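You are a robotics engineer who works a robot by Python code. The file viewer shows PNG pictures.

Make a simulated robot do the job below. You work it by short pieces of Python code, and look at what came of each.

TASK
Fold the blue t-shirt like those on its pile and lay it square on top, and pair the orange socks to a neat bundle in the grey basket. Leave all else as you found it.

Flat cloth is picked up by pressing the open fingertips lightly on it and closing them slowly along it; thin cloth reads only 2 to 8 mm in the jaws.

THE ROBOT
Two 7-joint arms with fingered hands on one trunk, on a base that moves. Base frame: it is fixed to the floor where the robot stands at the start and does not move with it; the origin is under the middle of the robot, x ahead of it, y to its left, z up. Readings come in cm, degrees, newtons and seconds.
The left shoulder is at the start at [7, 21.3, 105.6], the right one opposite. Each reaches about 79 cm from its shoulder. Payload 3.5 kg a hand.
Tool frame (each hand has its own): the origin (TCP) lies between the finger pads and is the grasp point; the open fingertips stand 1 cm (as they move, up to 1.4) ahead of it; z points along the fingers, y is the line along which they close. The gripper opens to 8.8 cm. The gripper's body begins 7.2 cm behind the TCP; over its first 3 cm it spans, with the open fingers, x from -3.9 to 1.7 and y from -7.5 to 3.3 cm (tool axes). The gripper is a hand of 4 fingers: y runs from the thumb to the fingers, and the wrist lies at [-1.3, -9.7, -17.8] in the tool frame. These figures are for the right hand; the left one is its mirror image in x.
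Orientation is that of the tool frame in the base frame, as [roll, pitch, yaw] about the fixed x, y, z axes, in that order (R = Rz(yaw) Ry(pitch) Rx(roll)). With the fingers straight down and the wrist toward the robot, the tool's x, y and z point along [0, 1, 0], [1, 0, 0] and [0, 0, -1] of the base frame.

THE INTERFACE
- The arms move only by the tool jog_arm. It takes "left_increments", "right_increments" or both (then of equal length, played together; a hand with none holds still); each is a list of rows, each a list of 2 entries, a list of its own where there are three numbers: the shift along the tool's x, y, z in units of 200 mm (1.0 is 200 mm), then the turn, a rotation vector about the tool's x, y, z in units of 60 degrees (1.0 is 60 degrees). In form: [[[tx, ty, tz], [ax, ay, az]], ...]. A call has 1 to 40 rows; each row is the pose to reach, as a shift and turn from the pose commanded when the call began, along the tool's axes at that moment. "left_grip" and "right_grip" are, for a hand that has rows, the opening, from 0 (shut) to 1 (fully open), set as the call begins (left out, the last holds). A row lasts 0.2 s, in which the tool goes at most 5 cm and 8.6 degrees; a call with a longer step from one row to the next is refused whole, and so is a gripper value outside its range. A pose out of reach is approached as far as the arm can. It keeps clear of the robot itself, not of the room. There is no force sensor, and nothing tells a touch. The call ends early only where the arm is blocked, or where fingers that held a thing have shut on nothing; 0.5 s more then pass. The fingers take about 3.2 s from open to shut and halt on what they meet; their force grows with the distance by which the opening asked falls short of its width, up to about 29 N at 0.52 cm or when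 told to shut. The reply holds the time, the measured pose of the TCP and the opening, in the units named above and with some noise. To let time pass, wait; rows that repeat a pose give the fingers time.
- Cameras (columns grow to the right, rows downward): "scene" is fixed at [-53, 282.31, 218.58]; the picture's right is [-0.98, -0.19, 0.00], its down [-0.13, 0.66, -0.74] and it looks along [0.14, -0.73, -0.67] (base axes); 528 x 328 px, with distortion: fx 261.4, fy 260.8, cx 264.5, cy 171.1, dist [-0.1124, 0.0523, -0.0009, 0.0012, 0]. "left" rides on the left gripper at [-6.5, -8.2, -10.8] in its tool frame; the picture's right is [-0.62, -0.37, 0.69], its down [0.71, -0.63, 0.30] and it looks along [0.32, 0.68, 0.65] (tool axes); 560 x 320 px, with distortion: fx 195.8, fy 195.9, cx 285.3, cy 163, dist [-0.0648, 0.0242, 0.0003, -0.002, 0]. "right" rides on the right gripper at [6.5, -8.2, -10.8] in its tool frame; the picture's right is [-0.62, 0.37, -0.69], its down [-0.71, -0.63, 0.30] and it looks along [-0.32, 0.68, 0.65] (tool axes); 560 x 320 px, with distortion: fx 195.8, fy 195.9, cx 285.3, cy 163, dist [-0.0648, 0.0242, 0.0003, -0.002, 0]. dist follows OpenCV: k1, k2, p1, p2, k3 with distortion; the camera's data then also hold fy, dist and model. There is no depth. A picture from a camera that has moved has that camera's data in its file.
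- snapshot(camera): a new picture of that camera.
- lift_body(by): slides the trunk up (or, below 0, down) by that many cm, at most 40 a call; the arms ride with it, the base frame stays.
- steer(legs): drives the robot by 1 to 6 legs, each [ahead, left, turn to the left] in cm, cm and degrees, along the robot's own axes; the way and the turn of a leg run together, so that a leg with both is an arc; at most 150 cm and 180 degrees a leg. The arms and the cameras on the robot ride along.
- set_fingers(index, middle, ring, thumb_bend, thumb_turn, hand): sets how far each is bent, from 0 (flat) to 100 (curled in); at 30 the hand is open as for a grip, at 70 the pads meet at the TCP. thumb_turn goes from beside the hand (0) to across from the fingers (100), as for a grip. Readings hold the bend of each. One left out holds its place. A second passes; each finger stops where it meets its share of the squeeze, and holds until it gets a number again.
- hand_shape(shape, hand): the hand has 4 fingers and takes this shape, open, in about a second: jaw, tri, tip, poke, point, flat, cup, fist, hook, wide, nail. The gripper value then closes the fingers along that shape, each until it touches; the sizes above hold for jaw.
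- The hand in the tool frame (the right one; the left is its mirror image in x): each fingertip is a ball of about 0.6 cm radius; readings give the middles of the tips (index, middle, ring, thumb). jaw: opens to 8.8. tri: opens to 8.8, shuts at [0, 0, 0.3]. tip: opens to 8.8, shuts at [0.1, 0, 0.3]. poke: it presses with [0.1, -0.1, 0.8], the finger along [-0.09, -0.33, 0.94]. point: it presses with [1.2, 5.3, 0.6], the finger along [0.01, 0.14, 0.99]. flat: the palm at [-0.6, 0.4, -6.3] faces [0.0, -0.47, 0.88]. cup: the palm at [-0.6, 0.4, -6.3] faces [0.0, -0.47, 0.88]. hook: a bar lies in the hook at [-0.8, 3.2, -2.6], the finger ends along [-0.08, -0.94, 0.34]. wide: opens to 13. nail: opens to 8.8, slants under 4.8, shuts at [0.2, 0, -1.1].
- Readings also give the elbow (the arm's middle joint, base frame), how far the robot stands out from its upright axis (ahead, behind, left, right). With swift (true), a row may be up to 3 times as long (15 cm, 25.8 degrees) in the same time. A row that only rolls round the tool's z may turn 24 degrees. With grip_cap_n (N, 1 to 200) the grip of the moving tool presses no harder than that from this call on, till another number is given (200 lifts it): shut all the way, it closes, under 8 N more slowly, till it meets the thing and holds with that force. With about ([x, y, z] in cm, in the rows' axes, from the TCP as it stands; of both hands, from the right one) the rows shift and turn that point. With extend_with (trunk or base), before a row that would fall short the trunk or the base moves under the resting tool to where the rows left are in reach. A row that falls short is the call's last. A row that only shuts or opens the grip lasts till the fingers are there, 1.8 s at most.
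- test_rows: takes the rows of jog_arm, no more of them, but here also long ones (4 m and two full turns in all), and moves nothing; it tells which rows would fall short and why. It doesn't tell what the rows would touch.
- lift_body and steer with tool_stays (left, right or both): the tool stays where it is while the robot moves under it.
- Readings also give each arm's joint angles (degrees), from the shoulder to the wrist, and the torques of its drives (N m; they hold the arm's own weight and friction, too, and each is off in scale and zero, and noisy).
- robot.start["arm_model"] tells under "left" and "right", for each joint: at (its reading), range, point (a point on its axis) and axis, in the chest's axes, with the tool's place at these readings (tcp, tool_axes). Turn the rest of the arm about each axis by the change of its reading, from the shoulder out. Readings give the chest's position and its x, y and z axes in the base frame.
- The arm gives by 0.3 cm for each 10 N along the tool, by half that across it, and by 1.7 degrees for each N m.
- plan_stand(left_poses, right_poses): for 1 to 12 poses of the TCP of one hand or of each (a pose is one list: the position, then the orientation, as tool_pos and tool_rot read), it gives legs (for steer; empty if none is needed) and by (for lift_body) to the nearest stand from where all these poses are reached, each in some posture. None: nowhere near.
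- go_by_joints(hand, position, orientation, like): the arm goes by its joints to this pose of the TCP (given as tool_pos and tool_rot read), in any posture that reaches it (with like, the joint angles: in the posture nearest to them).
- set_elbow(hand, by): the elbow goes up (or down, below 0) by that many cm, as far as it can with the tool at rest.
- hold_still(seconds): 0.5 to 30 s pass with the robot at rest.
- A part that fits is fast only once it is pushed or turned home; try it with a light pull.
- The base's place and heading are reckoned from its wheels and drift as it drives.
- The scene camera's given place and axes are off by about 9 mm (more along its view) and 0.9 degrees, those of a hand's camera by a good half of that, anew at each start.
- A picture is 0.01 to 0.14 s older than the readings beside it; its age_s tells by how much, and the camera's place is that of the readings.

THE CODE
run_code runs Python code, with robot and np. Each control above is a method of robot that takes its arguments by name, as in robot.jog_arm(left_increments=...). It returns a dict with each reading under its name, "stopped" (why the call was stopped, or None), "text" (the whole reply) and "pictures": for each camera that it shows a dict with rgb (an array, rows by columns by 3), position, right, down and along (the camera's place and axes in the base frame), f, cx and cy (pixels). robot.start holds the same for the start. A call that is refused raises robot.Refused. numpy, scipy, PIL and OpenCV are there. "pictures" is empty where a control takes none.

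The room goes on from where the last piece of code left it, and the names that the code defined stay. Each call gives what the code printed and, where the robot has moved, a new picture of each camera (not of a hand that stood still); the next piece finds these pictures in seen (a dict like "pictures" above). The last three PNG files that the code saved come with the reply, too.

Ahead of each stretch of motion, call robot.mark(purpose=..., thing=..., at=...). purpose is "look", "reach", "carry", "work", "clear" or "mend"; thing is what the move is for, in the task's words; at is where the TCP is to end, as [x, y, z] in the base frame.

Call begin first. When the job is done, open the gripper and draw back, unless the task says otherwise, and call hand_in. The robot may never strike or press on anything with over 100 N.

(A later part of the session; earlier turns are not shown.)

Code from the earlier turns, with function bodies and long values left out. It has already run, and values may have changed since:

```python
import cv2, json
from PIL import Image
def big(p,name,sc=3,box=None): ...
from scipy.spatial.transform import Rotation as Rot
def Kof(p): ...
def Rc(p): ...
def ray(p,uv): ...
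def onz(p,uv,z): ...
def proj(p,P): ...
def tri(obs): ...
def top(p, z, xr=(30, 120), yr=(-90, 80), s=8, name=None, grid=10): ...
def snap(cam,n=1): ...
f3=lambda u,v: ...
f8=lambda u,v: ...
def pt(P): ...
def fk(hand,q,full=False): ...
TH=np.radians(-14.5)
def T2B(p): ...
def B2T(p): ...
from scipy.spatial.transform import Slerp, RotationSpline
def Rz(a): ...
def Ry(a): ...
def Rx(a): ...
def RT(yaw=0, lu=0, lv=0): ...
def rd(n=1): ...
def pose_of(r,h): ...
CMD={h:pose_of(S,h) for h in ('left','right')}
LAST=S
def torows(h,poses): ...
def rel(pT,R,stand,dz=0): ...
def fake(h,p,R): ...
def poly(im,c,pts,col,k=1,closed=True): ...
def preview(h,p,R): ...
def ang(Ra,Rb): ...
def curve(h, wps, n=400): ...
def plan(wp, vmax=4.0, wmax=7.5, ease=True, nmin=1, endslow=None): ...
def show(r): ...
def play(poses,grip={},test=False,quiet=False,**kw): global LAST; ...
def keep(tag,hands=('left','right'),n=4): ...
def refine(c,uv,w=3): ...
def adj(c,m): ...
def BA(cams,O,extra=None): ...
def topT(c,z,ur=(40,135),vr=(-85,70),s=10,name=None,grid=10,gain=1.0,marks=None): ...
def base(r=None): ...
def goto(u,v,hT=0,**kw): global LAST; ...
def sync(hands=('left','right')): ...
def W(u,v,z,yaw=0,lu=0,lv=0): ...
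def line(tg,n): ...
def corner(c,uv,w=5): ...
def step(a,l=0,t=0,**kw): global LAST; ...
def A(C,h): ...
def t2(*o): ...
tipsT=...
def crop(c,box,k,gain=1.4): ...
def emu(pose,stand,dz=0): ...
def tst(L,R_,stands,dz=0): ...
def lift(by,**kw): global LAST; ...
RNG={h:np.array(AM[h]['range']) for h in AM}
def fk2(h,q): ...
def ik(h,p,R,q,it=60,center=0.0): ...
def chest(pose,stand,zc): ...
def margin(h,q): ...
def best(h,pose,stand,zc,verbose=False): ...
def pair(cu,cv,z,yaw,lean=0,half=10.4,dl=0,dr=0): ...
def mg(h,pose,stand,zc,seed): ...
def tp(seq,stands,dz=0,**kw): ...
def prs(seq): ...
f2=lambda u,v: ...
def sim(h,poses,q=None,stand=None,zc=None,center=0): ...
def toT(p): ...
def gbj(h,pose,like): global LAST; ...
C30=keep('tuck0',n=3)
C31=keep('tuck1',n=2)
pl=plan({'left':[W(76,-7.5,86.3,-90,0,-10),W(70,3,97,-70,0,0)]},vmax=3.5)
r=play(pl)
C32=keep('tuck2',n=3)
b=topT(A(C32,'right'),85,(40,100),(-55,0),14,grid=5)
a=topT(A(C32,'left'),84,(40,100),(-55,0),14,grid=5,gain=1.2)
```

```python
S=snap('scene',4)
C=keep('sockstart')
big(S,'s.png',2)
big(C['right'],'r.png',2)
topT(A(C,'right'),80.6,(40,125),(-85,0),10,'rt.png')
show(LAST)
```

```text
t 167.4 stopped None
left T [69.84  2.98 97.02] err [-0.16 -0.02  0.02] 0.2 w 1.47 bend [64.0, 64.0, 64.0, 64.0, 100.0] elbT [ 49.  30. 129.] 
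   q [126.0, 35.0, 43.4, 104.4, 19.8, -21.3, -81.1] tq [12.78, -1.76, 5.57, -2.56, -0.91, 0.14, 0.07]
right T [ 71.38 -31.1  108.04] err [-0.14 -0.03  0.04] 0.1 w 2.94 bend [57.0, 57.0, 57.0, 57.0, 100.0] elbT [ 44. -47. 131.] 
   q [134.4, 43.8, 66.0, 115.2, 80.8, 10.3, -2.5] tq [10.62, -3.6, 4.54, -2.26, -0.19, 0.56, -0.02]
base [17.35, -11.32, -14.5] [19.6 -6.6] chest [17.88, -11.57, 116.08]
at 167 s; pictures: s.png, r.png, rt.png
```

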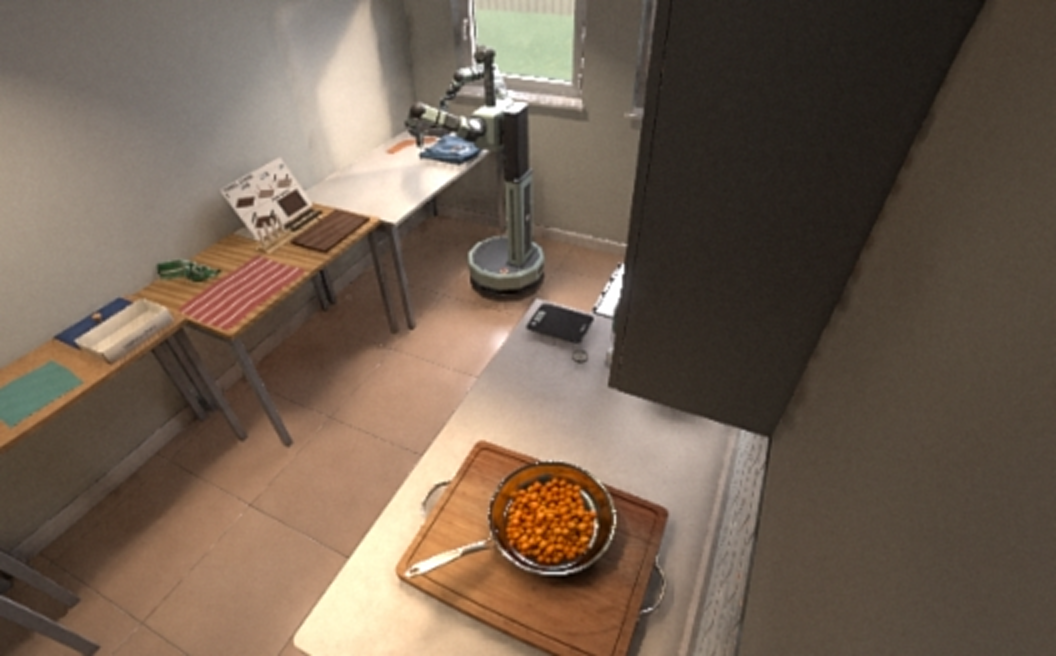

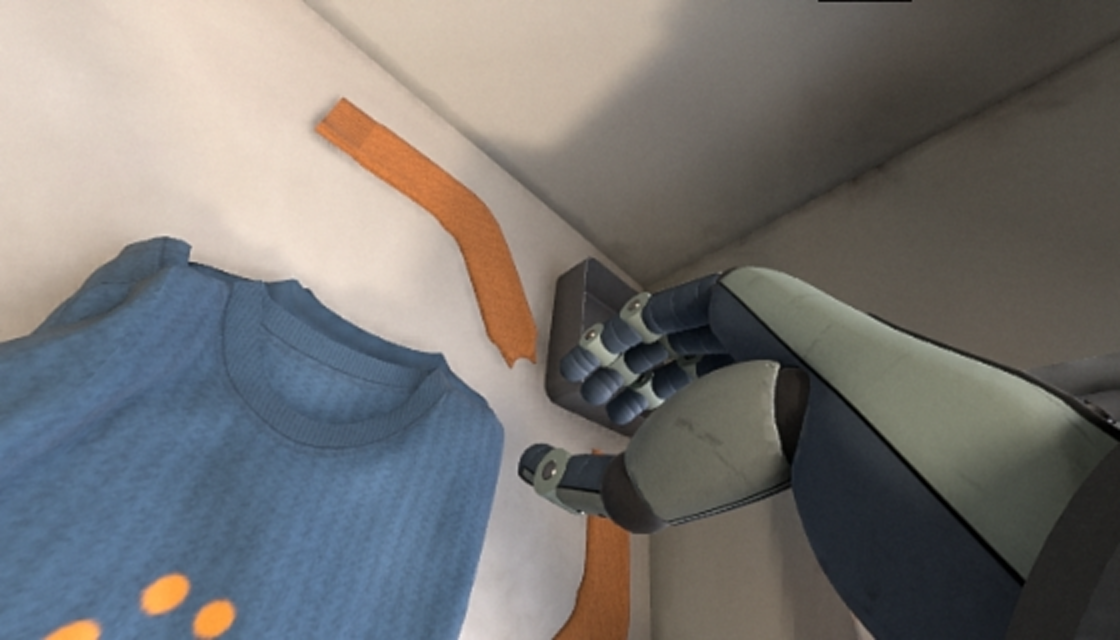

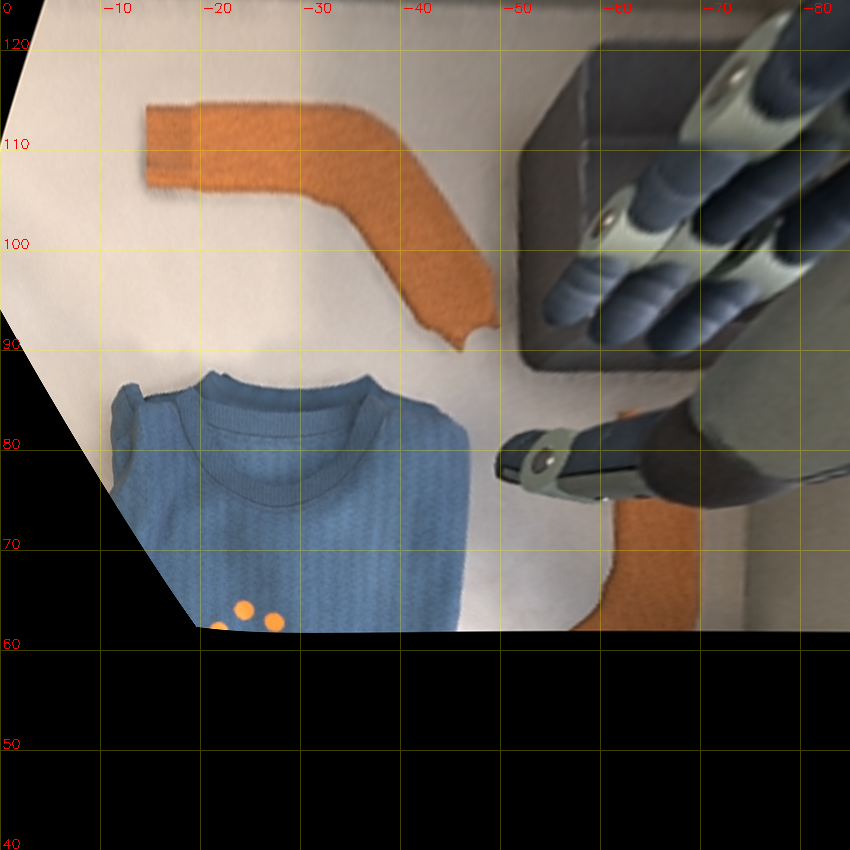

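```python
np.set_printoptions(suppress=True,precision=1,linewidth=170)
print(RNG['right'])
def seq_for(du):
    p0=CMD['right'];b,hd=base()
    start=(T2B(B2T(p0[0])+[du,0,0]),p0[1])
    return [('start',start),('over',W(82.5,-60,93,-10,0,12)),('pinch',W(82.5,-66,81.3,-5,0,8)),('up1',W(78,-60,100,0,0,12)),('up2',W(76,-53,116,10,-10,10)),('hang',W(88,-49,128,30,-25,0)),
      ('toe',W(100,-46,122,45,-25,-10)),('lay1',W(106,-38,107,60,-15,-10)),('lay2',W(110,-26,92,80,-10,-10)),('end',W(110,-16.5,82.5,85,-5,-10)),('off',W(106,-18,93,75,-5,-10)),
      ('toe_p',W(92,-47,81.4,35,0,0)),('toe_mid',W(103,-36,97,60,0,20)),('toe_end',W(110,-17,85,80,-5,35)),('bask',W(99,-61,88,0,0,0))]
for st,zc in [((44,-7,0),116),((44,-7,0),110),((38,-7,0),116),((38,-7,0),110)]:
    sq=seq_for(st[0]-19.6)
    out=sim('right',[p for n,p in sq],stand=st,zc=zc,center=8)
    print(st,zc)
    for (n,p),(q,e,el) in zip(sq,out): print('  ',n.ljust(8),q.round(0),'err %.1f'%e,'elb',el.round(0))
```

```text
[[ -66.  170.]
 [ -23.  147.]
 [-147.  147.]
 [   2.  144.]
 [ -84.   84.]
 [-115.  115.]
 [-172.  172.]]
(44, -7, 0) 116
   start    [139.  40.  58. 113.  74.   8.  -2.] err 0.0 elb [ 68. -45. 133.]
   over     [146. 111.  53. 112.  74.  29. -88.] err 0.0 elb [ 48. -57. 108.]
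   pinch    [ 145.  112.   33.   87.   46.   14. -115.] err 0.0 elb [ 47. -56. 107.]
   up1      [123. 110.  87. 115.  84.  11. -92.] err 0.1 elb [ 45. -57. 112.]
   up2      [103.  98. 147. 120.  84. -15. -84.] err 20.3 elb [ 48. -58. 118.]
   hang     [ 144.   75.   98.   84.   84.  -16. -105.] err 5.8 elb [ 57. -56. 125.]
   toe      [ 128.   65.   86.   67.   65.  -32. -116.] err 0.0 elb [ 63. -54. 125.]
   lay1     [ 109.   52.   78.   60.   51.  -41. -123.] err 0.0 elb [ 70. -50. 122.]
   lay2     [  91.   23.   65.   31.   32.  -59. -130.] err 0.0 elb [ 79. -37. 115.]
   end      [  74.    2.   51.    3.   -0.  -70. -103.] err 1.9 elb [ 79. -27. 106.]
   off      [  76.   -6.   28.    2.   80. -106. -155.] err 26.5 elb [ 78. -24. 107.]
   toe_p    [  62.   26.   24.    2.   84. -115. -172.] err 23.0 elb [ 73. -40. 101.]
   toe_mid  [  86.   -0.   36.    2.   84.  -72. -172.] err 21.1 elb [ 80. -26. 112.]
   toe_end  [ 82. -13.  -2.   5.   0. -66. -72.] err 0.8 elb [ 79. -22. 109.]
   bask     [  69.   34.   40.    2.   78.  -87. -120.] err 34.8 elb [ 74. -43. 105.]
(44, -7, 0) 110
   start    [146.  38.  58. 107.  77.  -1.  -7.] err 0.0 elb [ 66. -44. 130.]
   over     [148. 105.  61. 112.  84.  24. -81.] err 0.8 elb [ 49. -57. 105.]
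   pinch    [ 141.  110.   47.   91.   57.   14. -110.] err 0.0 elb [ 47. -57. 102.]
   up1      [108. 104. 111. 112.  84.   5. -88.] err 6.3 elb [ 46. -58. 110.]
   up2      [167.  80. 122. 104.  84. -17. -87.] err 52.6 elb [ 51. -57. 118.]
   hang     [ 166.   63.   70.   70.   84.  -27. -108.] err 2.3 elb [ 55. -53. 125.]
   toe      [ 144.   55.   65.   56.   62.  -44. -113.] err 0.0 elb [ 63. -51. 125.]
   lay1     [ 121.   47.   65.   56.   47.  -50. -117.] err 0.0 elb [ 70. -48. 120.]
   lay2     [ 100.   25.   61.   37.   31.  -60. -123.] err 0.0 elb [ 78. -38. 113.]
   end      [ 82.   5.  49.  11.   0. -70. -99.] err 0.2 elb [ 80. -29. 104.]
   off      [ 104.   30.   67.   63.   32.  -42. -107.] err 0.0 elb [ 77. -41. 115.]
   toe_p    [ 105.   78.   60.   93.   39.  -14. -106.] err 0.0 elb [ 59. -57. 111.]
   toe_mid  [ 119.   34.   59.   64.   65.  -30. -119.] err 0.0 elb [ 74. -43. 121.]
   toe_end  [ 91. -14.   4.  12.  12. -68. -82.] err 0.0 elb [ 79. -21. 108.]
   bask     [  77.   67.  118.   55.   64.    3. -107.] err 0.0 elb [ 64. -54. 108.]
(38, -7, 0) 116
   start    [139.  40.  58. 113.  74.   8.  -2.] err 0.0 elb [ 62. -45. 133.]
   over     [142.  94.  41. 102.  58.  23. -82.] err 0.0 elb [ 46. -58. 115.]
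   pinch    [126.  81.  16.  80.  17.   0. -85.] err 0.0 elb [ 51. -57. 117.]
   up1      [147. 100.  61. 105.  82.  15. -92.] err 0.0 elb [ 44. -58. 113.]
   up2      [154.  89.  86. 110.  84.  -4. -85.] err 15.7 elb [ 46. -58. 119.]
   hang     [ 149.   68.   78.   75.   77.  -21. -107.] err 0.0 elb [ 52. -54. 128.]
   toe      [ 129.   52.   70.   48.   54.  -44. -116.] err 0.0 elb [ 61. -50. 128.]
   lay1     [ 107.   32.   60.   27.   35.  -63. -116.] err 0.0 elb [ 70. -42. 122.]
   lay2     [  82.   10.   52.    2.   -0.  -75. -101.] err 4.4 elb [ 74. -31. 110.]
   end      [  75.    2.   52.    2.   -0.  -69. -102.] err 7.8 elb [ 73. -27. 107.]
   off      [  86.    4.   53.    8.   13.  -70. -100.] err 0.0 elb [ 74. -28. 112.]
   toe_p    [  70.   11.   77.    2.   84.  -63. -172.] err 37.1 elb [ 72. -31. 105.]
   toe_mid  [ 103.   15.   52.   23.   62.  -45. -131.] err 0.0 elb [ 73. -34. 121.]
   toe_end  [ 92. -12.   1.  24.  -0. -55. -73.] err 6.9 elb [ 74. -22. 114.]
   bask     [102.  45.  13.  42.  -6. -31. -43.] err 0.0 elb [ 66. -49. 118.]
(38, -7, 0) 110
   start    [146.  38.  58. 107.  77.  -1.  -7.] err 0.0 elb [ 60. -44. 130.]
   over     [152.  91.  43. 102.  71.  20. -79.] err 0.0 elb [ 47. -58. 110.]
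   pinch    [142.  91.  27.  83.  41.   5. -96.] err 0.0 elb [ 47. -58. 109.]
   up1      [147.  94.  70. 101.  84.  11. -89.] err 5.3 elb [ 46. -58. 110.]
   up2      [170.  79.  66.  99.  84.  -8. -87.] err 12.2 elb [ 47. -57. 118.]
   hang     [ 160.   55.   62.   59.   76.  -33. -109.] err 0.0 elb [ 53. -51. 128.]
   toe      [ 135.   39.   54.   31.   50.  -61. -111.] err 0.0 elb [ 63. -45. 126.]
   lay1     [ 111.   27.   50.   20.   26.  -73. -104.] err 0.0 elb [ 71. -40. 118.]
   lay2     [ 88.  10.  51.   2.  -0. -79. -96.] err 3.9 elb [ 74. -31. 107.]
   end      [ 80.   2.  51.   2.  -0. -73. -98.] err 6.4 elb [ 74. -27. 103.]
   off      [  93.    4.   54.    8.   26.  -73. -107.] err 0.0 elb [ 74. -28. 110.]
   toe_p    [  75.    6.   77.    2.   84.  -60. -172.] err 42.5 elb [ 73. -28. 102.]
   toe_mid  [ 110.   13.   39.   24.   57.  -58. -124.] err 0.0 elb [ 73. -33. 118.]
   toe_end  [ 86. -12.   0.   2.   0. -72. -74.] err 6.0 elb [ 73. -22. 105.]
   bask     [  85.   29.   53.    2.   55.  -57. -101.] err 17.0 elb [ 71. -40. 106.]
at 167 s; pictures: none, as the robot has not moved
```

```python
def rel_start(h,st,dz=0):
    b,hd=base();bT=B2T(b);p,R=CMD[h];pT=B2T(p);Q=Rz(st[2]-(hd-np.degrees(TH)))
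    q=Q@(pT-np.r_[bT,0])+np.r_[st[0],st[1],dz];return (T2B(q),Q@R)
def run(h,st,sq,q=None):
    q=np.array(LAST[h+'_joint angles']) if q is None else q
    prev=None
    for n,p,zc in sq:
        if prev is not None:
            sl=Slerp([0,1],Rot.from_matrix([prev[0][1],p[1]]))
            for t in (0.33,0.66):
                q,e,el=sim(h,[(prev[0][0]+(p[0]-prev[0][0])*t,sl(t).as_matrix())],q=q,stand=st,zc=prev[1]+(zc-prev[1])*t,center=8)[0]
        q,e,el=sim(h,[p],q=q,stand=st,zc=zc,center=8)[0];prev=(p,zc)
        print('  ',n.ljust(8),B2T(p[0]).round(0),q.round(0),'err %.1f'%e,'elb',el.round(0))
for st in [(44,-7,0),(43,-7,12),(43,-4,12),(42,-7,22)]:
    print(st)
    sq=[('start',rel_start('right',st),116),('over',W(83,-61,93,-18,0,10),116),('pinch',W(83,-66,81.3,-18,0,5),116),('up1',W(80,-60,100,-15,-5,10),116),('up2',W(82,-52,116,-5,-20,10),116),('hang',W(92,-48,129,30,-30,-5),116),
      ('toe',W(100,-46,129,45,-28,-12),116),('toe',W(100,-46,120,45,-28,-12),107),('lay1',W(106,-38,107,60,-15,-10),107),('lay2',W(110,-26,92,68,-10,-10),107),('end',W(110,-16,82.5,72,-3,-8),107),('pinch',W(110.5,-15,81.3,65,0,0),107),
      ('f_mid',W(101,-30,97,63,-10,-20),107),('f_end',W(93,-45,85,63,-18,-36),107),('heel',W(109,-36,81.5,40,0,0),107),('bask',W(99,-61,86,0,0,0),107)]
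    run('right',st,sq)
```

```text
(44, -7, 0)
   start    [ 96. -31. 108.] [139.  41.  57. 113.  74.   8.  -3.] err 0.0 elb [ 68. -46. 133.]
   over     [ 83. -61.  93.] [144. 109.  52. 110.  72.  31. -80.] err 0.0 elb [ 48. -57. 109.]
   pinch    [ 83. -66.  81.] [135. 106.  33.  91.  37.  17. -94.] err 0.0 elb [ 48. -57. 110.]
   up1      [ 80. -60. 100.] [119. 111.  86. 120.  76.  20. -76.] err 0.0 elb [ 44. -57. 112.]
   up2      [ 82. -52. 116.] [101. 100. 131. 126.  84.   4. -65.] err 2.0 elb [ 47. -58. 117.]
   hang     [ 92. -48. 129.] [ 129.   74.  111.   83.   83.  -13. -103.] err 0.0 elb [ 58. -56. 124.]
   toe      [100. -46. 129.] [ 136.   57.   84.   54.   71.  -36. -120.] err 0.0 elb [ 64. -51. 129.]
   toe      [100. -46. 120.] [ 140.   58.   75.   57.   64.  -40. -115.] err 0.0 elb [ 63. -52. 120.]
   lay1     [106. -38. 107.] [ 124.   44.   63.   50.   51.  -54. -118.] err 0.0 elb [ 71. -47. 119.]
   lay2     [110. -26.  92.] [ 103.   32.   69.   50.   36.  -46. -114.] err 0.0 elb [ 77. -42. 112.]
   end      [110. -16.  82.] [  92.   14.   63.   35.   29.  -49. -109.] err 0.0 elb [ 80. -33. 107.]
   pinch    [110. -15.  81.] [ 93.   6.  55.  31.  30. -47. -99.] err 0.0 elb [ 80. -29. 107.]
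   f_mid    [101. -30.  97.] [ 109.   60.   76.   84.   35.  -38. -103.] err 0.0 elb [ 67. -52. 112.]
   f_end    [ 93. -45.  85.] [  77.   80.   75.   77.   -7.  -60. -103.] err 0.0 elb [ 58. -57. 105.]
   heel     [109. -36.  82.] [ 97.  37.  63.  52.  36. -29. -98.] err 0.0 elb [ 76. -44. 109.]
   bask     [ 99. -61.  86.] [110.  68.  62.  63.  48. -13. -89.] err 0.0 elb [ 64. -55. 110.]
(43, -7, 12)
   start    [ 99. -20. 108.] [139.  41.  57. 113.  74.   8.  -3.] err 0.0 elb [ 74. -40. 133.]
   over     [ 83. -61.  93.] [120. 123.  80. 112.  71.  28. -85.] err 0.0 elb [ 48. -54. 109.]
   pinch    [ 83. -66.  81.] [ 117.  122.   57.   90.   40.   15. -101.] err 0.0 elb [ 48. -54. 108.]
   up1      [ 80. -60. 100.] [ 97. 129. 103. 120.  67.  14. -80.] err 0.0 elb [ 43. -54. 115.]
   up2      [ 82. -52. 116.] [ 82. 129. 140. 128.  68.  -5. -68.] err 0.0 elb [ 43. -53. 121.]
   hang     [ 92. -48. 129.] [ 37. 137. 147.  97.  15. -41. -71.] err 3.9 elb [ 48. -49. 134.]
   toe      [100. -46. 129.] [  2. 137. 147.  71. -39. -50. -45.] err 1.5 elb [ 60. -47. 137.]
   toe      [100. -46. 120.] [ -3. 140. 142.  67. -54. -46. -34.] err 0.0 elb [ 62. -45. 128.]
   lay1     [106. -38. 107.] [-41. 142. 147.  46. -79. -39. -23.] err 2.7 elb [ 74. -42. 122.]
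   lay2     [110. -26.  92.] [-63. 147. 147.  54. -74. -19. -34.] err 13.4 elb [ 79. -39. 116.]
   end      [110. -16.  82.] [-66. 147. 147.  71. -61. -14. -44.] err 32.7 elb [ 80. -39. 115.]
   pinch    [110. -15.  81.] [-59. 147. 147.  90. -39. -14. -46.] err 44.1 elb [ 79. -39. 117.]
   f_mid    [101. -30.  97.] [-39. 147. 147.  84. -70. -26. -48.] err 0.8 elb [ 74. -40. 124.]
   f_end    [ 93. -45.  85.] [-16.  95. 144.  73. -53. -58. -75.] err 0.0 elb [ 63. -55. 107.]
   heel     [109. -36.  82.] [  74.   56.  118.   53.   66.   -5. -125.] err 0.0 elb [ 77. -45. 103.]
   bask     [ 99. -61.  86.] [  72.   87.  116.   63.   61.   -4. -102.] err 0.0 elb [ 64. -54. 107.]
(43, -4, 12)
   start    [ 99. -17. 108.] [139.  41.  57. 113.  74.   8.  -3.] err 0.0 elb [ 74. -37. 133.]
   over     [ 83. -61.  93.] [120. 123.  80. 104.  69.  26. -92.] err 0.0 elb [ 48. -51. 109.]
   pinch    [ 83. -66.  81.] [ 119.  120.   57.   82.   41.   11. -105.] err 0.0 elb [ 49. -52. 108.]
   up1      [ 80. -60. 100.] [ 99. 129. 102. 113.  66.  12. -87.] err 0.0 elb [ 43. -51. 114.]
   up2      [ 82. -52. 116.] [ 84. 129. 136. 122.  68.  -6. -75.] err 0.0 elb [ 43. -50. 120.]
   hang     [ 92. -48. 129.] [ 37. 135. 147.  90.  16. -45. -75.] err 2.9 elb [ 49. -47. 133.]
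   toe      [100. -46. 129.] [  1. 133. 147.  63. -40. -56. -44.] err 3.3 elb [ 61. -45. 135.]
   toe      [100. -46. 120.] [ -6. 134. 145.  57. -57. -52. -31.] err 0.0 elb [ 63. -44. 126.]
   lay1     [106. -38. 107.] [-40. 134. 147.  42. -74. -52. -25.] err 13.0 elb [ 73. -42. 120.]
   lay2     [110. -26.  92.] [-66. 147. 147.  37. -81. -19. -24.] err 6.9 elb [ 80. -36. 115.]
   end      [110. -16.  82.] [-66. 147. 147.  57. -68. -16. -38.] err 25.2 elb [ 80. -36. 115.]
   pinch    [110. -15.  81.] [-63. 147. 147.  81. -46. -17. -44.] err 37.6 elb [ 79. -36. 116.]
   f_mid    [101. -30.  97.] [-39. 143. 147.  79. -72. -30. -47.] err 0.1 elb [ 74. -39. 123.]
   f_end    [ 93. -45.  85.] [ -5.  90. 139.  63. -51. -66. -72.] err 0.0 elb [ 62. -52. 105.]
   heel     [109. -36.  82.] [  77.   56.  115.   46.   67.   -9. -130.] err 0.0 elb [ 77. -42. 104.]
   bask     [ 99. -61.  86.] [  78.   83.  114.   49.   64.   -6. -113.] err 0.0 elb [ 66. -50. 107.]
(42, -7, 22)
   start    [ 99. -10. 108.] [139.  41.  57. 113.  74.   8.  -3.] err 0.0 elb [ 78. -34. 133.]
   over     [ 83. -61.  93.] [104. 136.  90. 110.  63.  22. -88.] err 0.0 elb [ 47. -52. 111.]
   pinch    [ 83. -66.  81.] [ 106.  132.   65.   88.   37.   10. -102.] err 0.0 elb [ 49. -52. 110.]
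   up1      [ 80. -60. 100.] [ 87. 145. 103. 118.  57.   8. -83.] err 0.0 elb [ 42. -50. 118.]
   up2      [ 82. -52. 116.] [ 87. 142. 136. 126.  69.  -8. -74.] err 0.0 elb [ 43. -51. 119.]
   hang     [ 92. -48. 129.] [ 54. 136. 147.  93.  38. -42. -86.] err 0.4 elb [ 50. -50. 130.]
   toe      [100. -46. 129.] [ 27. 132. 146.  75.   1. -57. -73.] err 0.0 elb [ 59. -48. 134.]
   toe      [100. -46. 120.] [ 23. 135. 139.  75. -16. -56. -62.] err 0.0 elb [ 59. -47. 126.]
   lay1     [106. -38. 107.] [-11. 131. 147.  68. -39. -55. -56.] err 0.9 elb [ 70. -44. 124.]
   lay2     [110. -26.  92.] [-55. 144. 147.  60. -70. -24. -41.] err 0.5 elb [ 82. -34. 118.]
   end      [110. -16.  82.] [-66. 147. 147.  57. -68. -16. -37.] err 13.5 elb [ 84. -32. 115.]
   pinch    [110. -15.  81.] [-65. 147. 147.  71. -51. -17. -39.] err 23.0 elb [ 84. -32. 115.]
   f_mid    [101. -30.  97.] [-23. 137. 136.  90. -62. -32. -55.] err 0.0 elb [ 73. -40. 125.]
   f_end    [ 93. -45.  85.] [ 16.  92.  91.  54. -84. -47. -48.] err 4.2 elb [ 68. -51. 105.]
   heel     [109. -36.  82.] [  52.   70.  147.   63.   78.    2. -125.] err 6.5 elb [ 76. -45. 102.]
   bask     [ 99. -61.  86.] [ 45. 106. 119.  69.  42. -19. -89.] err 0.0 elb [ 64. -52. 112.]
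at 167 s; pictures: none, as the robot has not moved
```

```python
robot.mark(purpose='reach',thing='orange sock',at=[float(x) for x in T2B([83,-66,81.3])])
r=goto(44,-4.5,0);sync()
S=snap('scene',4);C=keep('sock_stand')
big(S,'s.png',4,(170,10,310,160))
big(C['right'],'r.png',2)
topT(A(C,'left'),80.6,(60,125),(-85,0),10,'lt.png')
```

```text
t 170.1 stopped None
left T [94.4  4.6 97.1] err [-0.2  0.5  0.1] 0.2 w 1.47 bend [64.0, 64.0, 64.0, 64.0, 100.0] elbT [ 73.  32. 129.] 
   q [126.2, 35.0, 43.3, 104.4, 19.9, -21.4, -81.2] tq [13.49, -1.79, 5.33, -1.95, -0.8, 0.25, 0.07]
right T [ 95.6 -29.5 108. ] err [-0.   0.5  0. ] 0.3 w 2.94 bend [57.0, 57.0, 57.0, 57.0, 100.0] elbT [ 68. -45. 132.] 
   q [134.5, 43.8, 66.0, 115.3, 80.8, 10.3, -2.4] tq [11.22, -2.65, 4.76, -2.06, -0.1, 0.53, 0.01]
base [41.45, -15.76, -15.2] [44.1 -4.9] chest [42.12, -15.69, 116.06]
at 170 s; pictures: scene, right, left, s.png, r.png, lt.png
```

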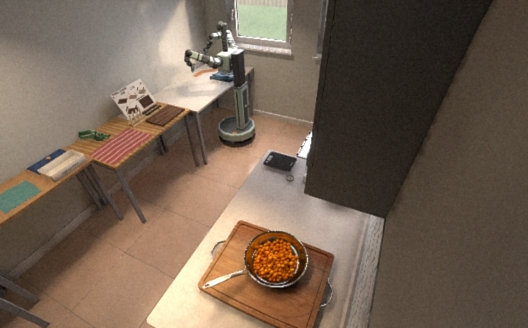

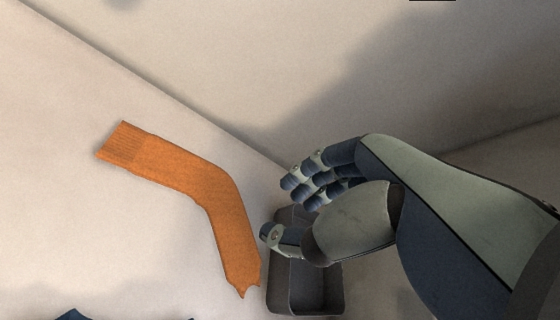

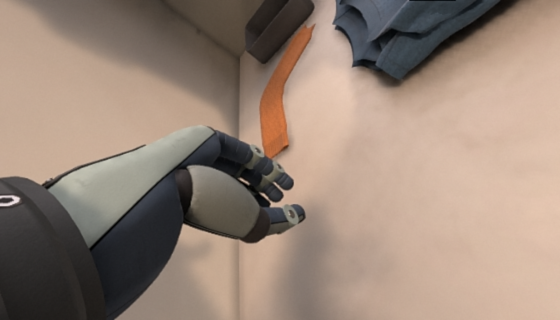

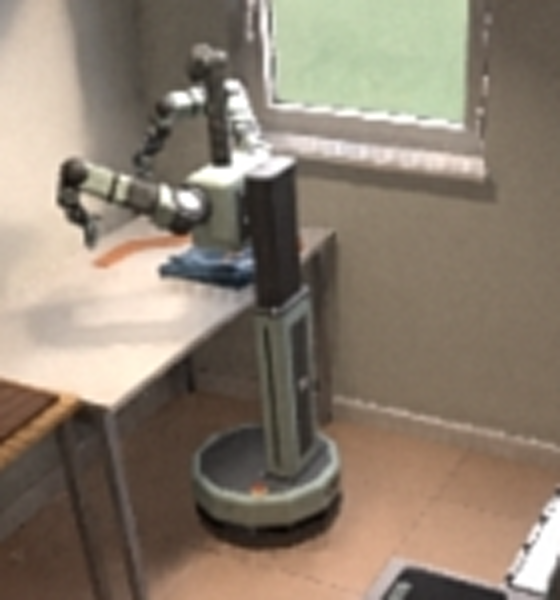

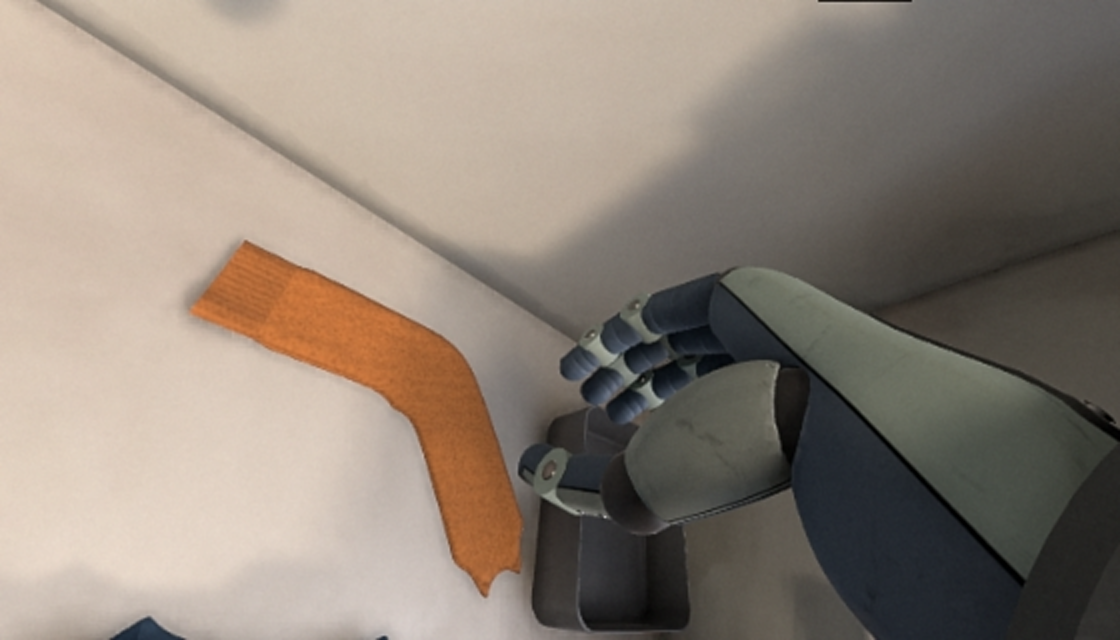

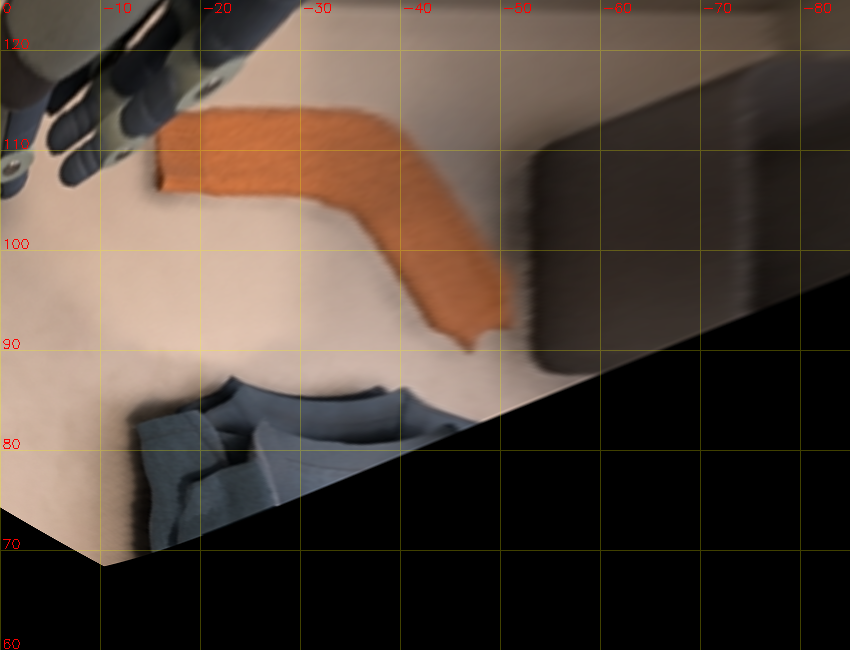

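```python
C0=C
topT(A(C,'right'),80.7,(80,125),(-80,-5),14,'rt.png',grid=5)
im=np.clip(C['right']['rgb']*2.0,0,255).astype(np.uint8);big(im,'r.png',7,(250,190,360,320))
im=np.clip(C['left']['rgb']*1.6,0,255).astype(np.uint8);big(im,'l.png',4,(230,0,530,170))
```

```text
at 170 s; pictures: rt.png, r.png, l.png
```

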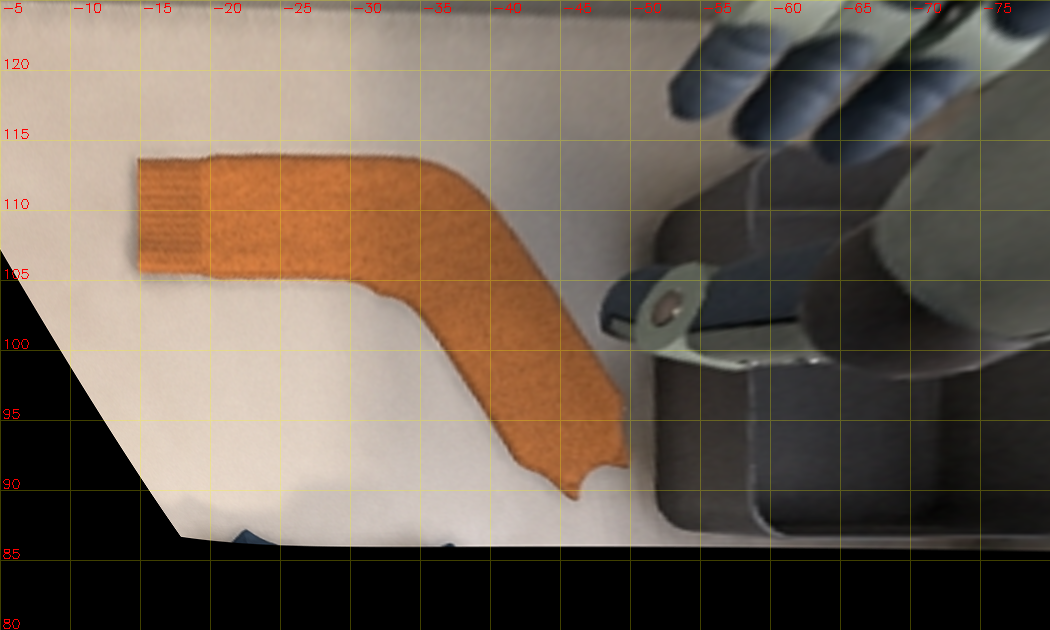

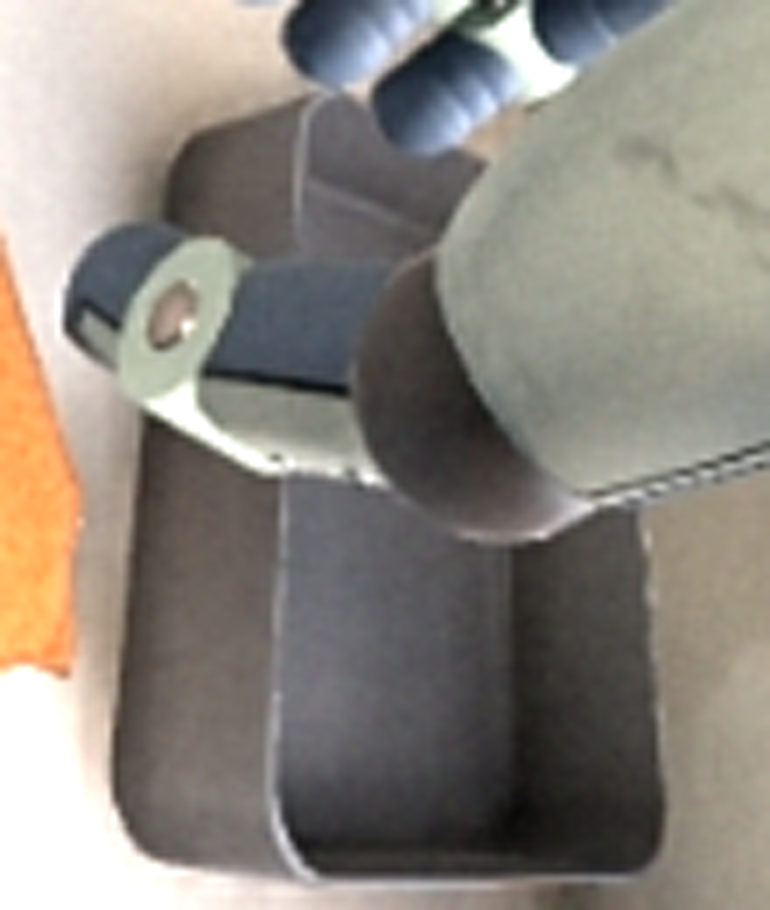

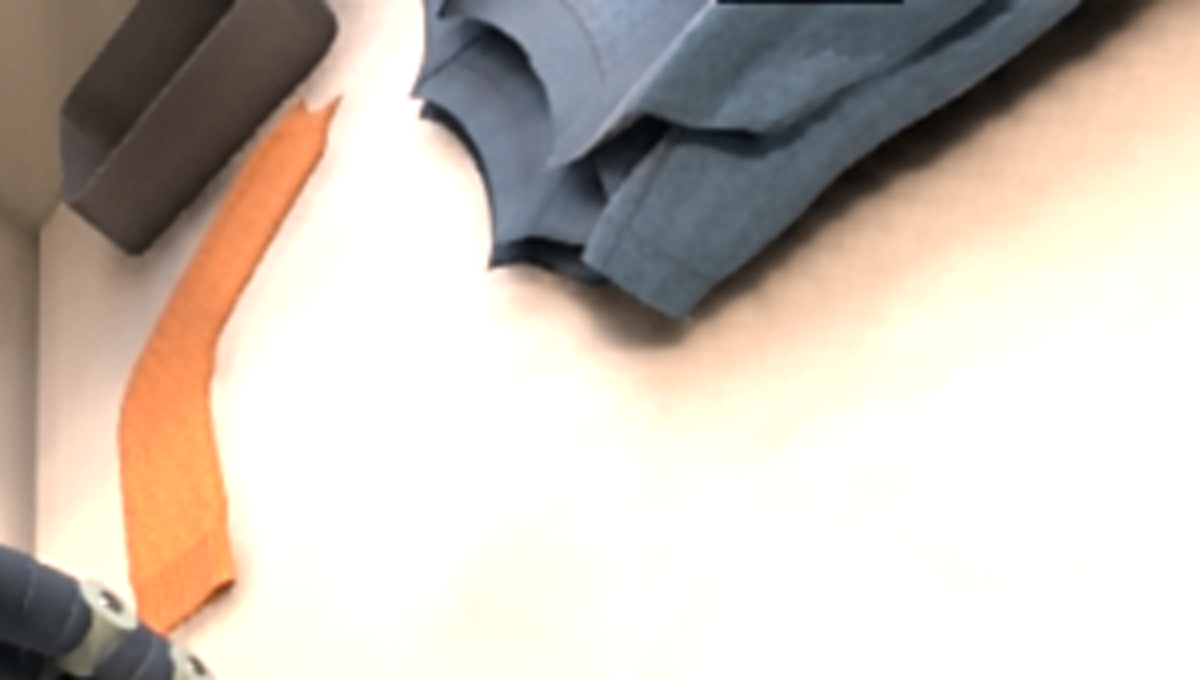

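```python
SOCK1=np.array([(113.6,-14.8),(113.9,-34),(111.5,-39.3),(96.5,-49.5),(91.6,-49.8),(89.3,-46.2),(92,-42),(103,-34.5),(105,-30),(105.5,-14.9)])
def camat(h,pose,Cx):
    c=dict(A(Cx,h));p0,R0=pose_of(LAST,h);p,R=pose;Q=R@R0.T
    c['position']=Q@(np.array(c['position'])-p0)+p
    for k in ('right','down','along'): c[k]=Q@np.array(c[k])
    return c
tiles=[]
for cand in [(92,10,106,-70,0,0),(92,12,110,-75,0,10),(88,12,112,-60,0,10),(96,14,110,-80,0,20)]:
    c=camat('left',W(*cand),C0);im=C0['left']['rgb'].copy()
    P=proj(c,T2B(np.c_[SOCK1,np.full(len(SOCK1),80.7)]));cv2.polylines(im,[P.astype(np.int32)],True,(0,255,0),1)
    P=proj(c,T2B(np.array([[93,-47,81],[100,-46,100],[100,-46,120]],float)));cv2.polylines(im,[P.astype(np.int32)],False,(255,0,0),1)
    P=proj(c,T2B(np.array([[87,-52,88.5],[109,-52,88.5],[109,-71,88.5],[87,-71,88.5]],float)));cv2.polylines(im,[P.astype(np.int32)],True,(0,0,255),1)
    cv2.putText(im,str(cand),(5,15),0,0.5,(255,255,255),1);tiles.append(im)
Image.fromarray(np.vstack([np.hstack(tiles[:2]),np.hstack(tiles[2:])])).save('cand.png')
pl=plan({'right':[W(87,-50,102,-20,-3,6),W(81,-62.5,91,-18,0,8)]})
play(pl,test=True)
o=sim('right',pl['right'],center=3);print(np.array([x[2] for x in o]).round(0).T)
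```

```text
13 rows: every row is in reach
[[ 67.  65.  63.  61.  59.  56.  54.  52.  51.  49.  47.  46.  45.]
 [-45. -47. -49. -51. -53. -54. -55. -56. -56. -55. -55. -55. -54.]
 [132. 132. 130. 129. 127. 124. 120. 116. 113. 111. 110. 109. 109.]]
at 170 s; pictures: scene, cand.png
```

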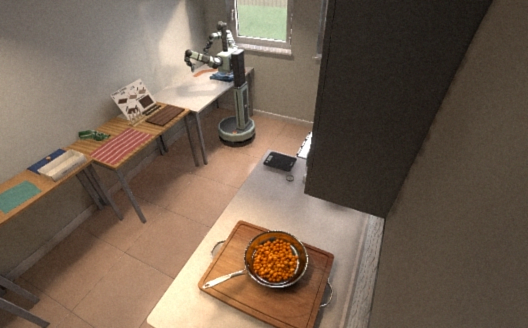

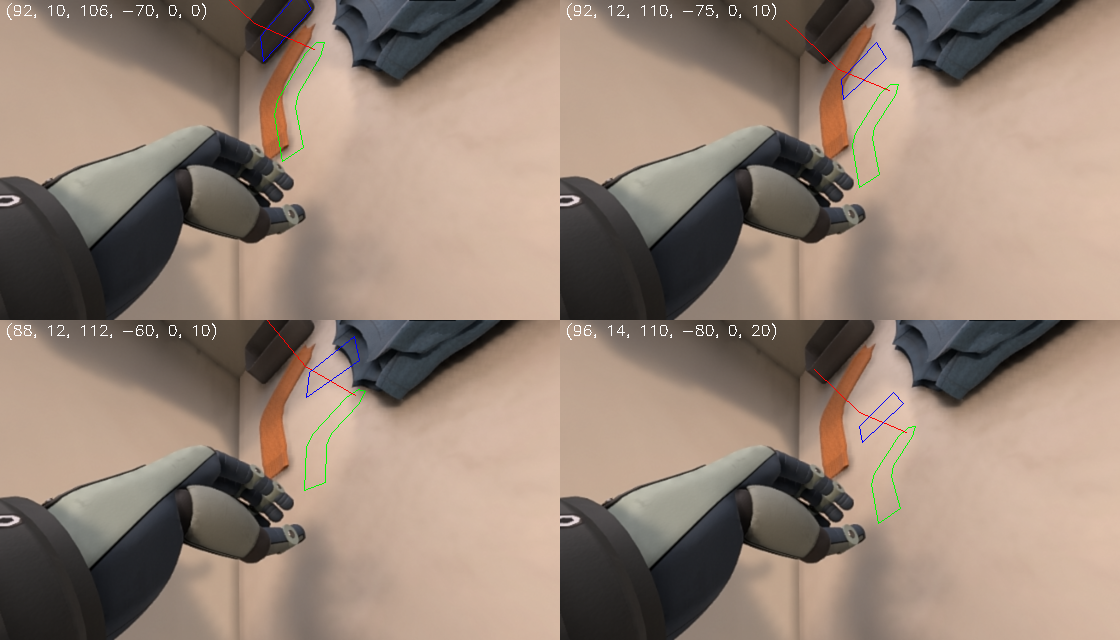

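```python
robot.mark(purpose='reach',thing='orange sock',at=[float(x) for x in T2B([81,-66,81.3])])
pl=plan({'right':[W(87,-50,102,-20,-3,6),W(80.5,-63,91,-18,0,8)],'left':[W(94.5,7,106,-73,0,8),W(94.5,9,113,-75,0,15)]})
r=play(pl,test=True)
if 'every row' in r['text']:
    play(pl,grip={'right':0.4})
    C=keep('cuff2')
    big(C['right'],'r.png',2)
    topT(A(C,'right'),80.7,(65,100),(-80,-45),22,'rt.png',grid=5,gain=1.3,marks=tipsT('right'))
```

```text
13 rows: every row is in reach
t 173.7 stopped None
left T [ 94.5   8.9 113. ] err [ 0.  -0.1 -0. ] 0.2 w 1.47 bend [64.0, 64.0, 64.0, 64.0, 100.0] elbT [ 67.  37. 131.] 
   q [138.8, 47.5, 47.5, 95.9, 19.5, -48.3, -80.9] tq [11.46, -5.13, 5.67, -2.97, -0.99, 0.12, 0.04]
right T [ 80.5 -63.1  91. ] err [ 0.1 -0.1  0. ] 0.2 w 3.42 bend [54.0, 55.0, 54.0, 55.0, 100.0] elbT [ 45. -54. 109.] 
   q [130.7, 112.5, 62.4, 104.3, 64.0, 23.8, -91.1] tq [3.06, -8.63, 5.51, 1.59, -0.91, 0.06, 0.04]
base [41.45, -15.76, -15.2] [44.1 -4.9] chest [41.93, -15.77, 116.04]
at 174 s; pictures: scene, right, left, r.png, rt.png
```

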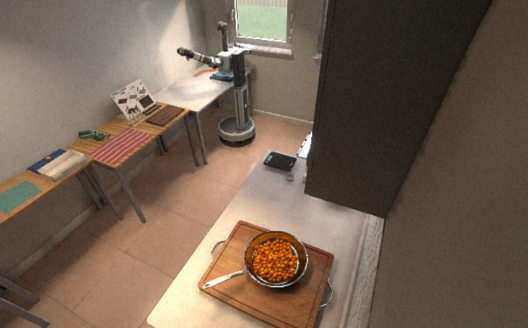

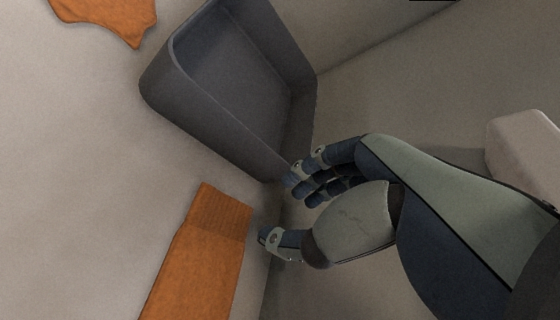

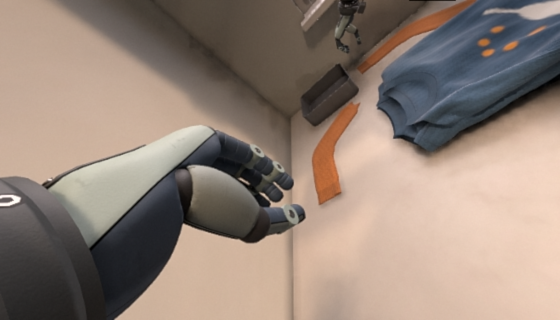

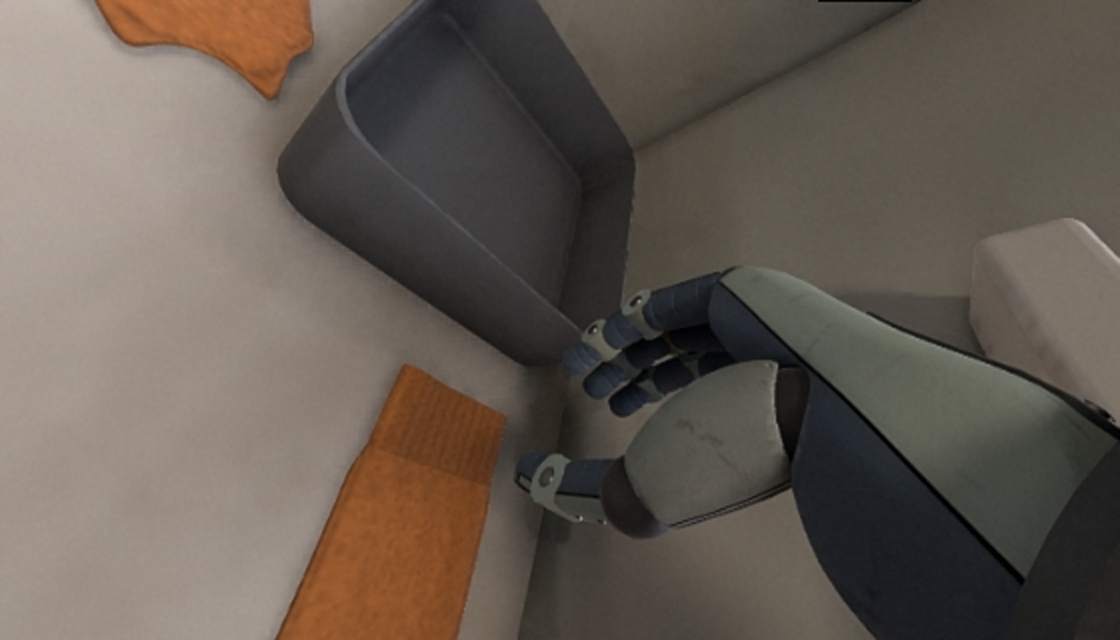

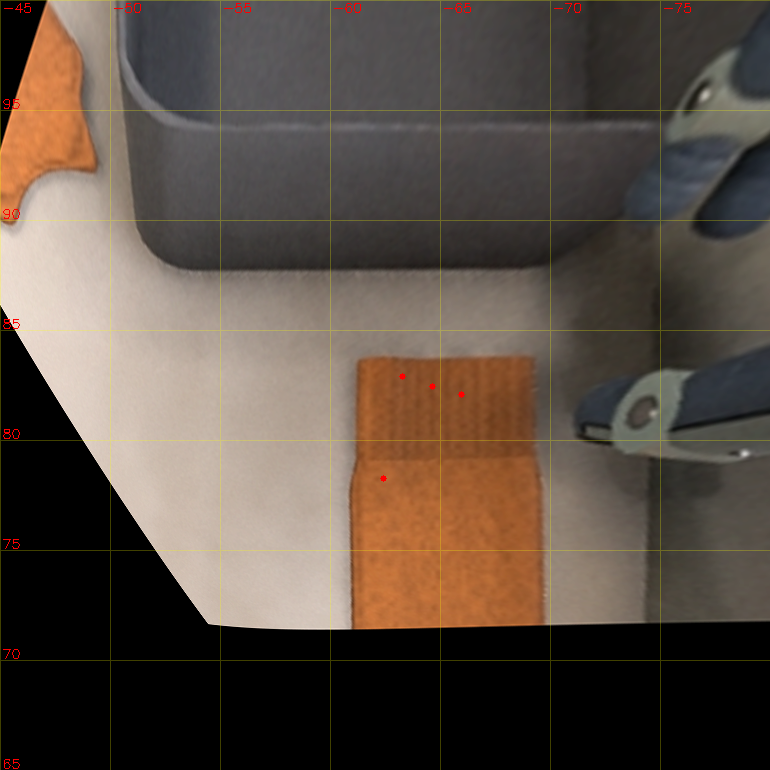

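```python
P2=W(82.0,-64.8,81.2,-16,0,5)
pl=plan({'right':[W(81.6,-64.5,85,-16,0,6),P2]},vmax=3,endslow=[0.7,0.4,0.2,0.1])
play(pl)
print(tipsT('right'))
C=keep('cuff2down')
big(np.clip(C['right']['rgb']*1.5,0,255).astype(np.uint8),'r.png',4,(180,110,400,300))
big(np.clip(C['left']['rgb']*1.5,0,255).astype(np.uint8),'l.png',5,(280,0,480,130))
```

```text
t 175.6 stopped None
left T [ 94.5   9.  113. ] err [-0. -0.  0.] 0.2 w 1.47 bend [64.0, 64.0, 64.0, 64.0, 100.0] elbT [ 67.  37. 131.] 
   q [138.7, 47.6, 47.5, 96.0, 19.5, -48.2, -81.0] tq [11.17, -5.46, 5.68, -3.08, -1.0, 0.11, 0.03]
right T [ 82.  -64.8  81.3] err [ 0.  -0.   0.1] 0.2 w 3.45 bend [54.0, 55.0, 54.0, 55.0, 100.0] elbT [ 47. -55. 109.] 
   q [133.6, 108.4, 37.0, 89.6, 39.2, 14.2, -99.9] tq [3.02, -9.08, 4.56, 1.15, -0.73, 0.04, 0.02]
base [41.45, -15.76, -15.2] [44.1 -4.9] chest [41.91, -15.69, 116.11]
[[ 84.4 -65.   81. ]
 [ 84.  -66.3  81.1]
 [ 83.7 -67.7  81.5]
 [ 79.7 -64.3  81.1]]
at 176 s; pictures: scene, right, r.png, l.png
```

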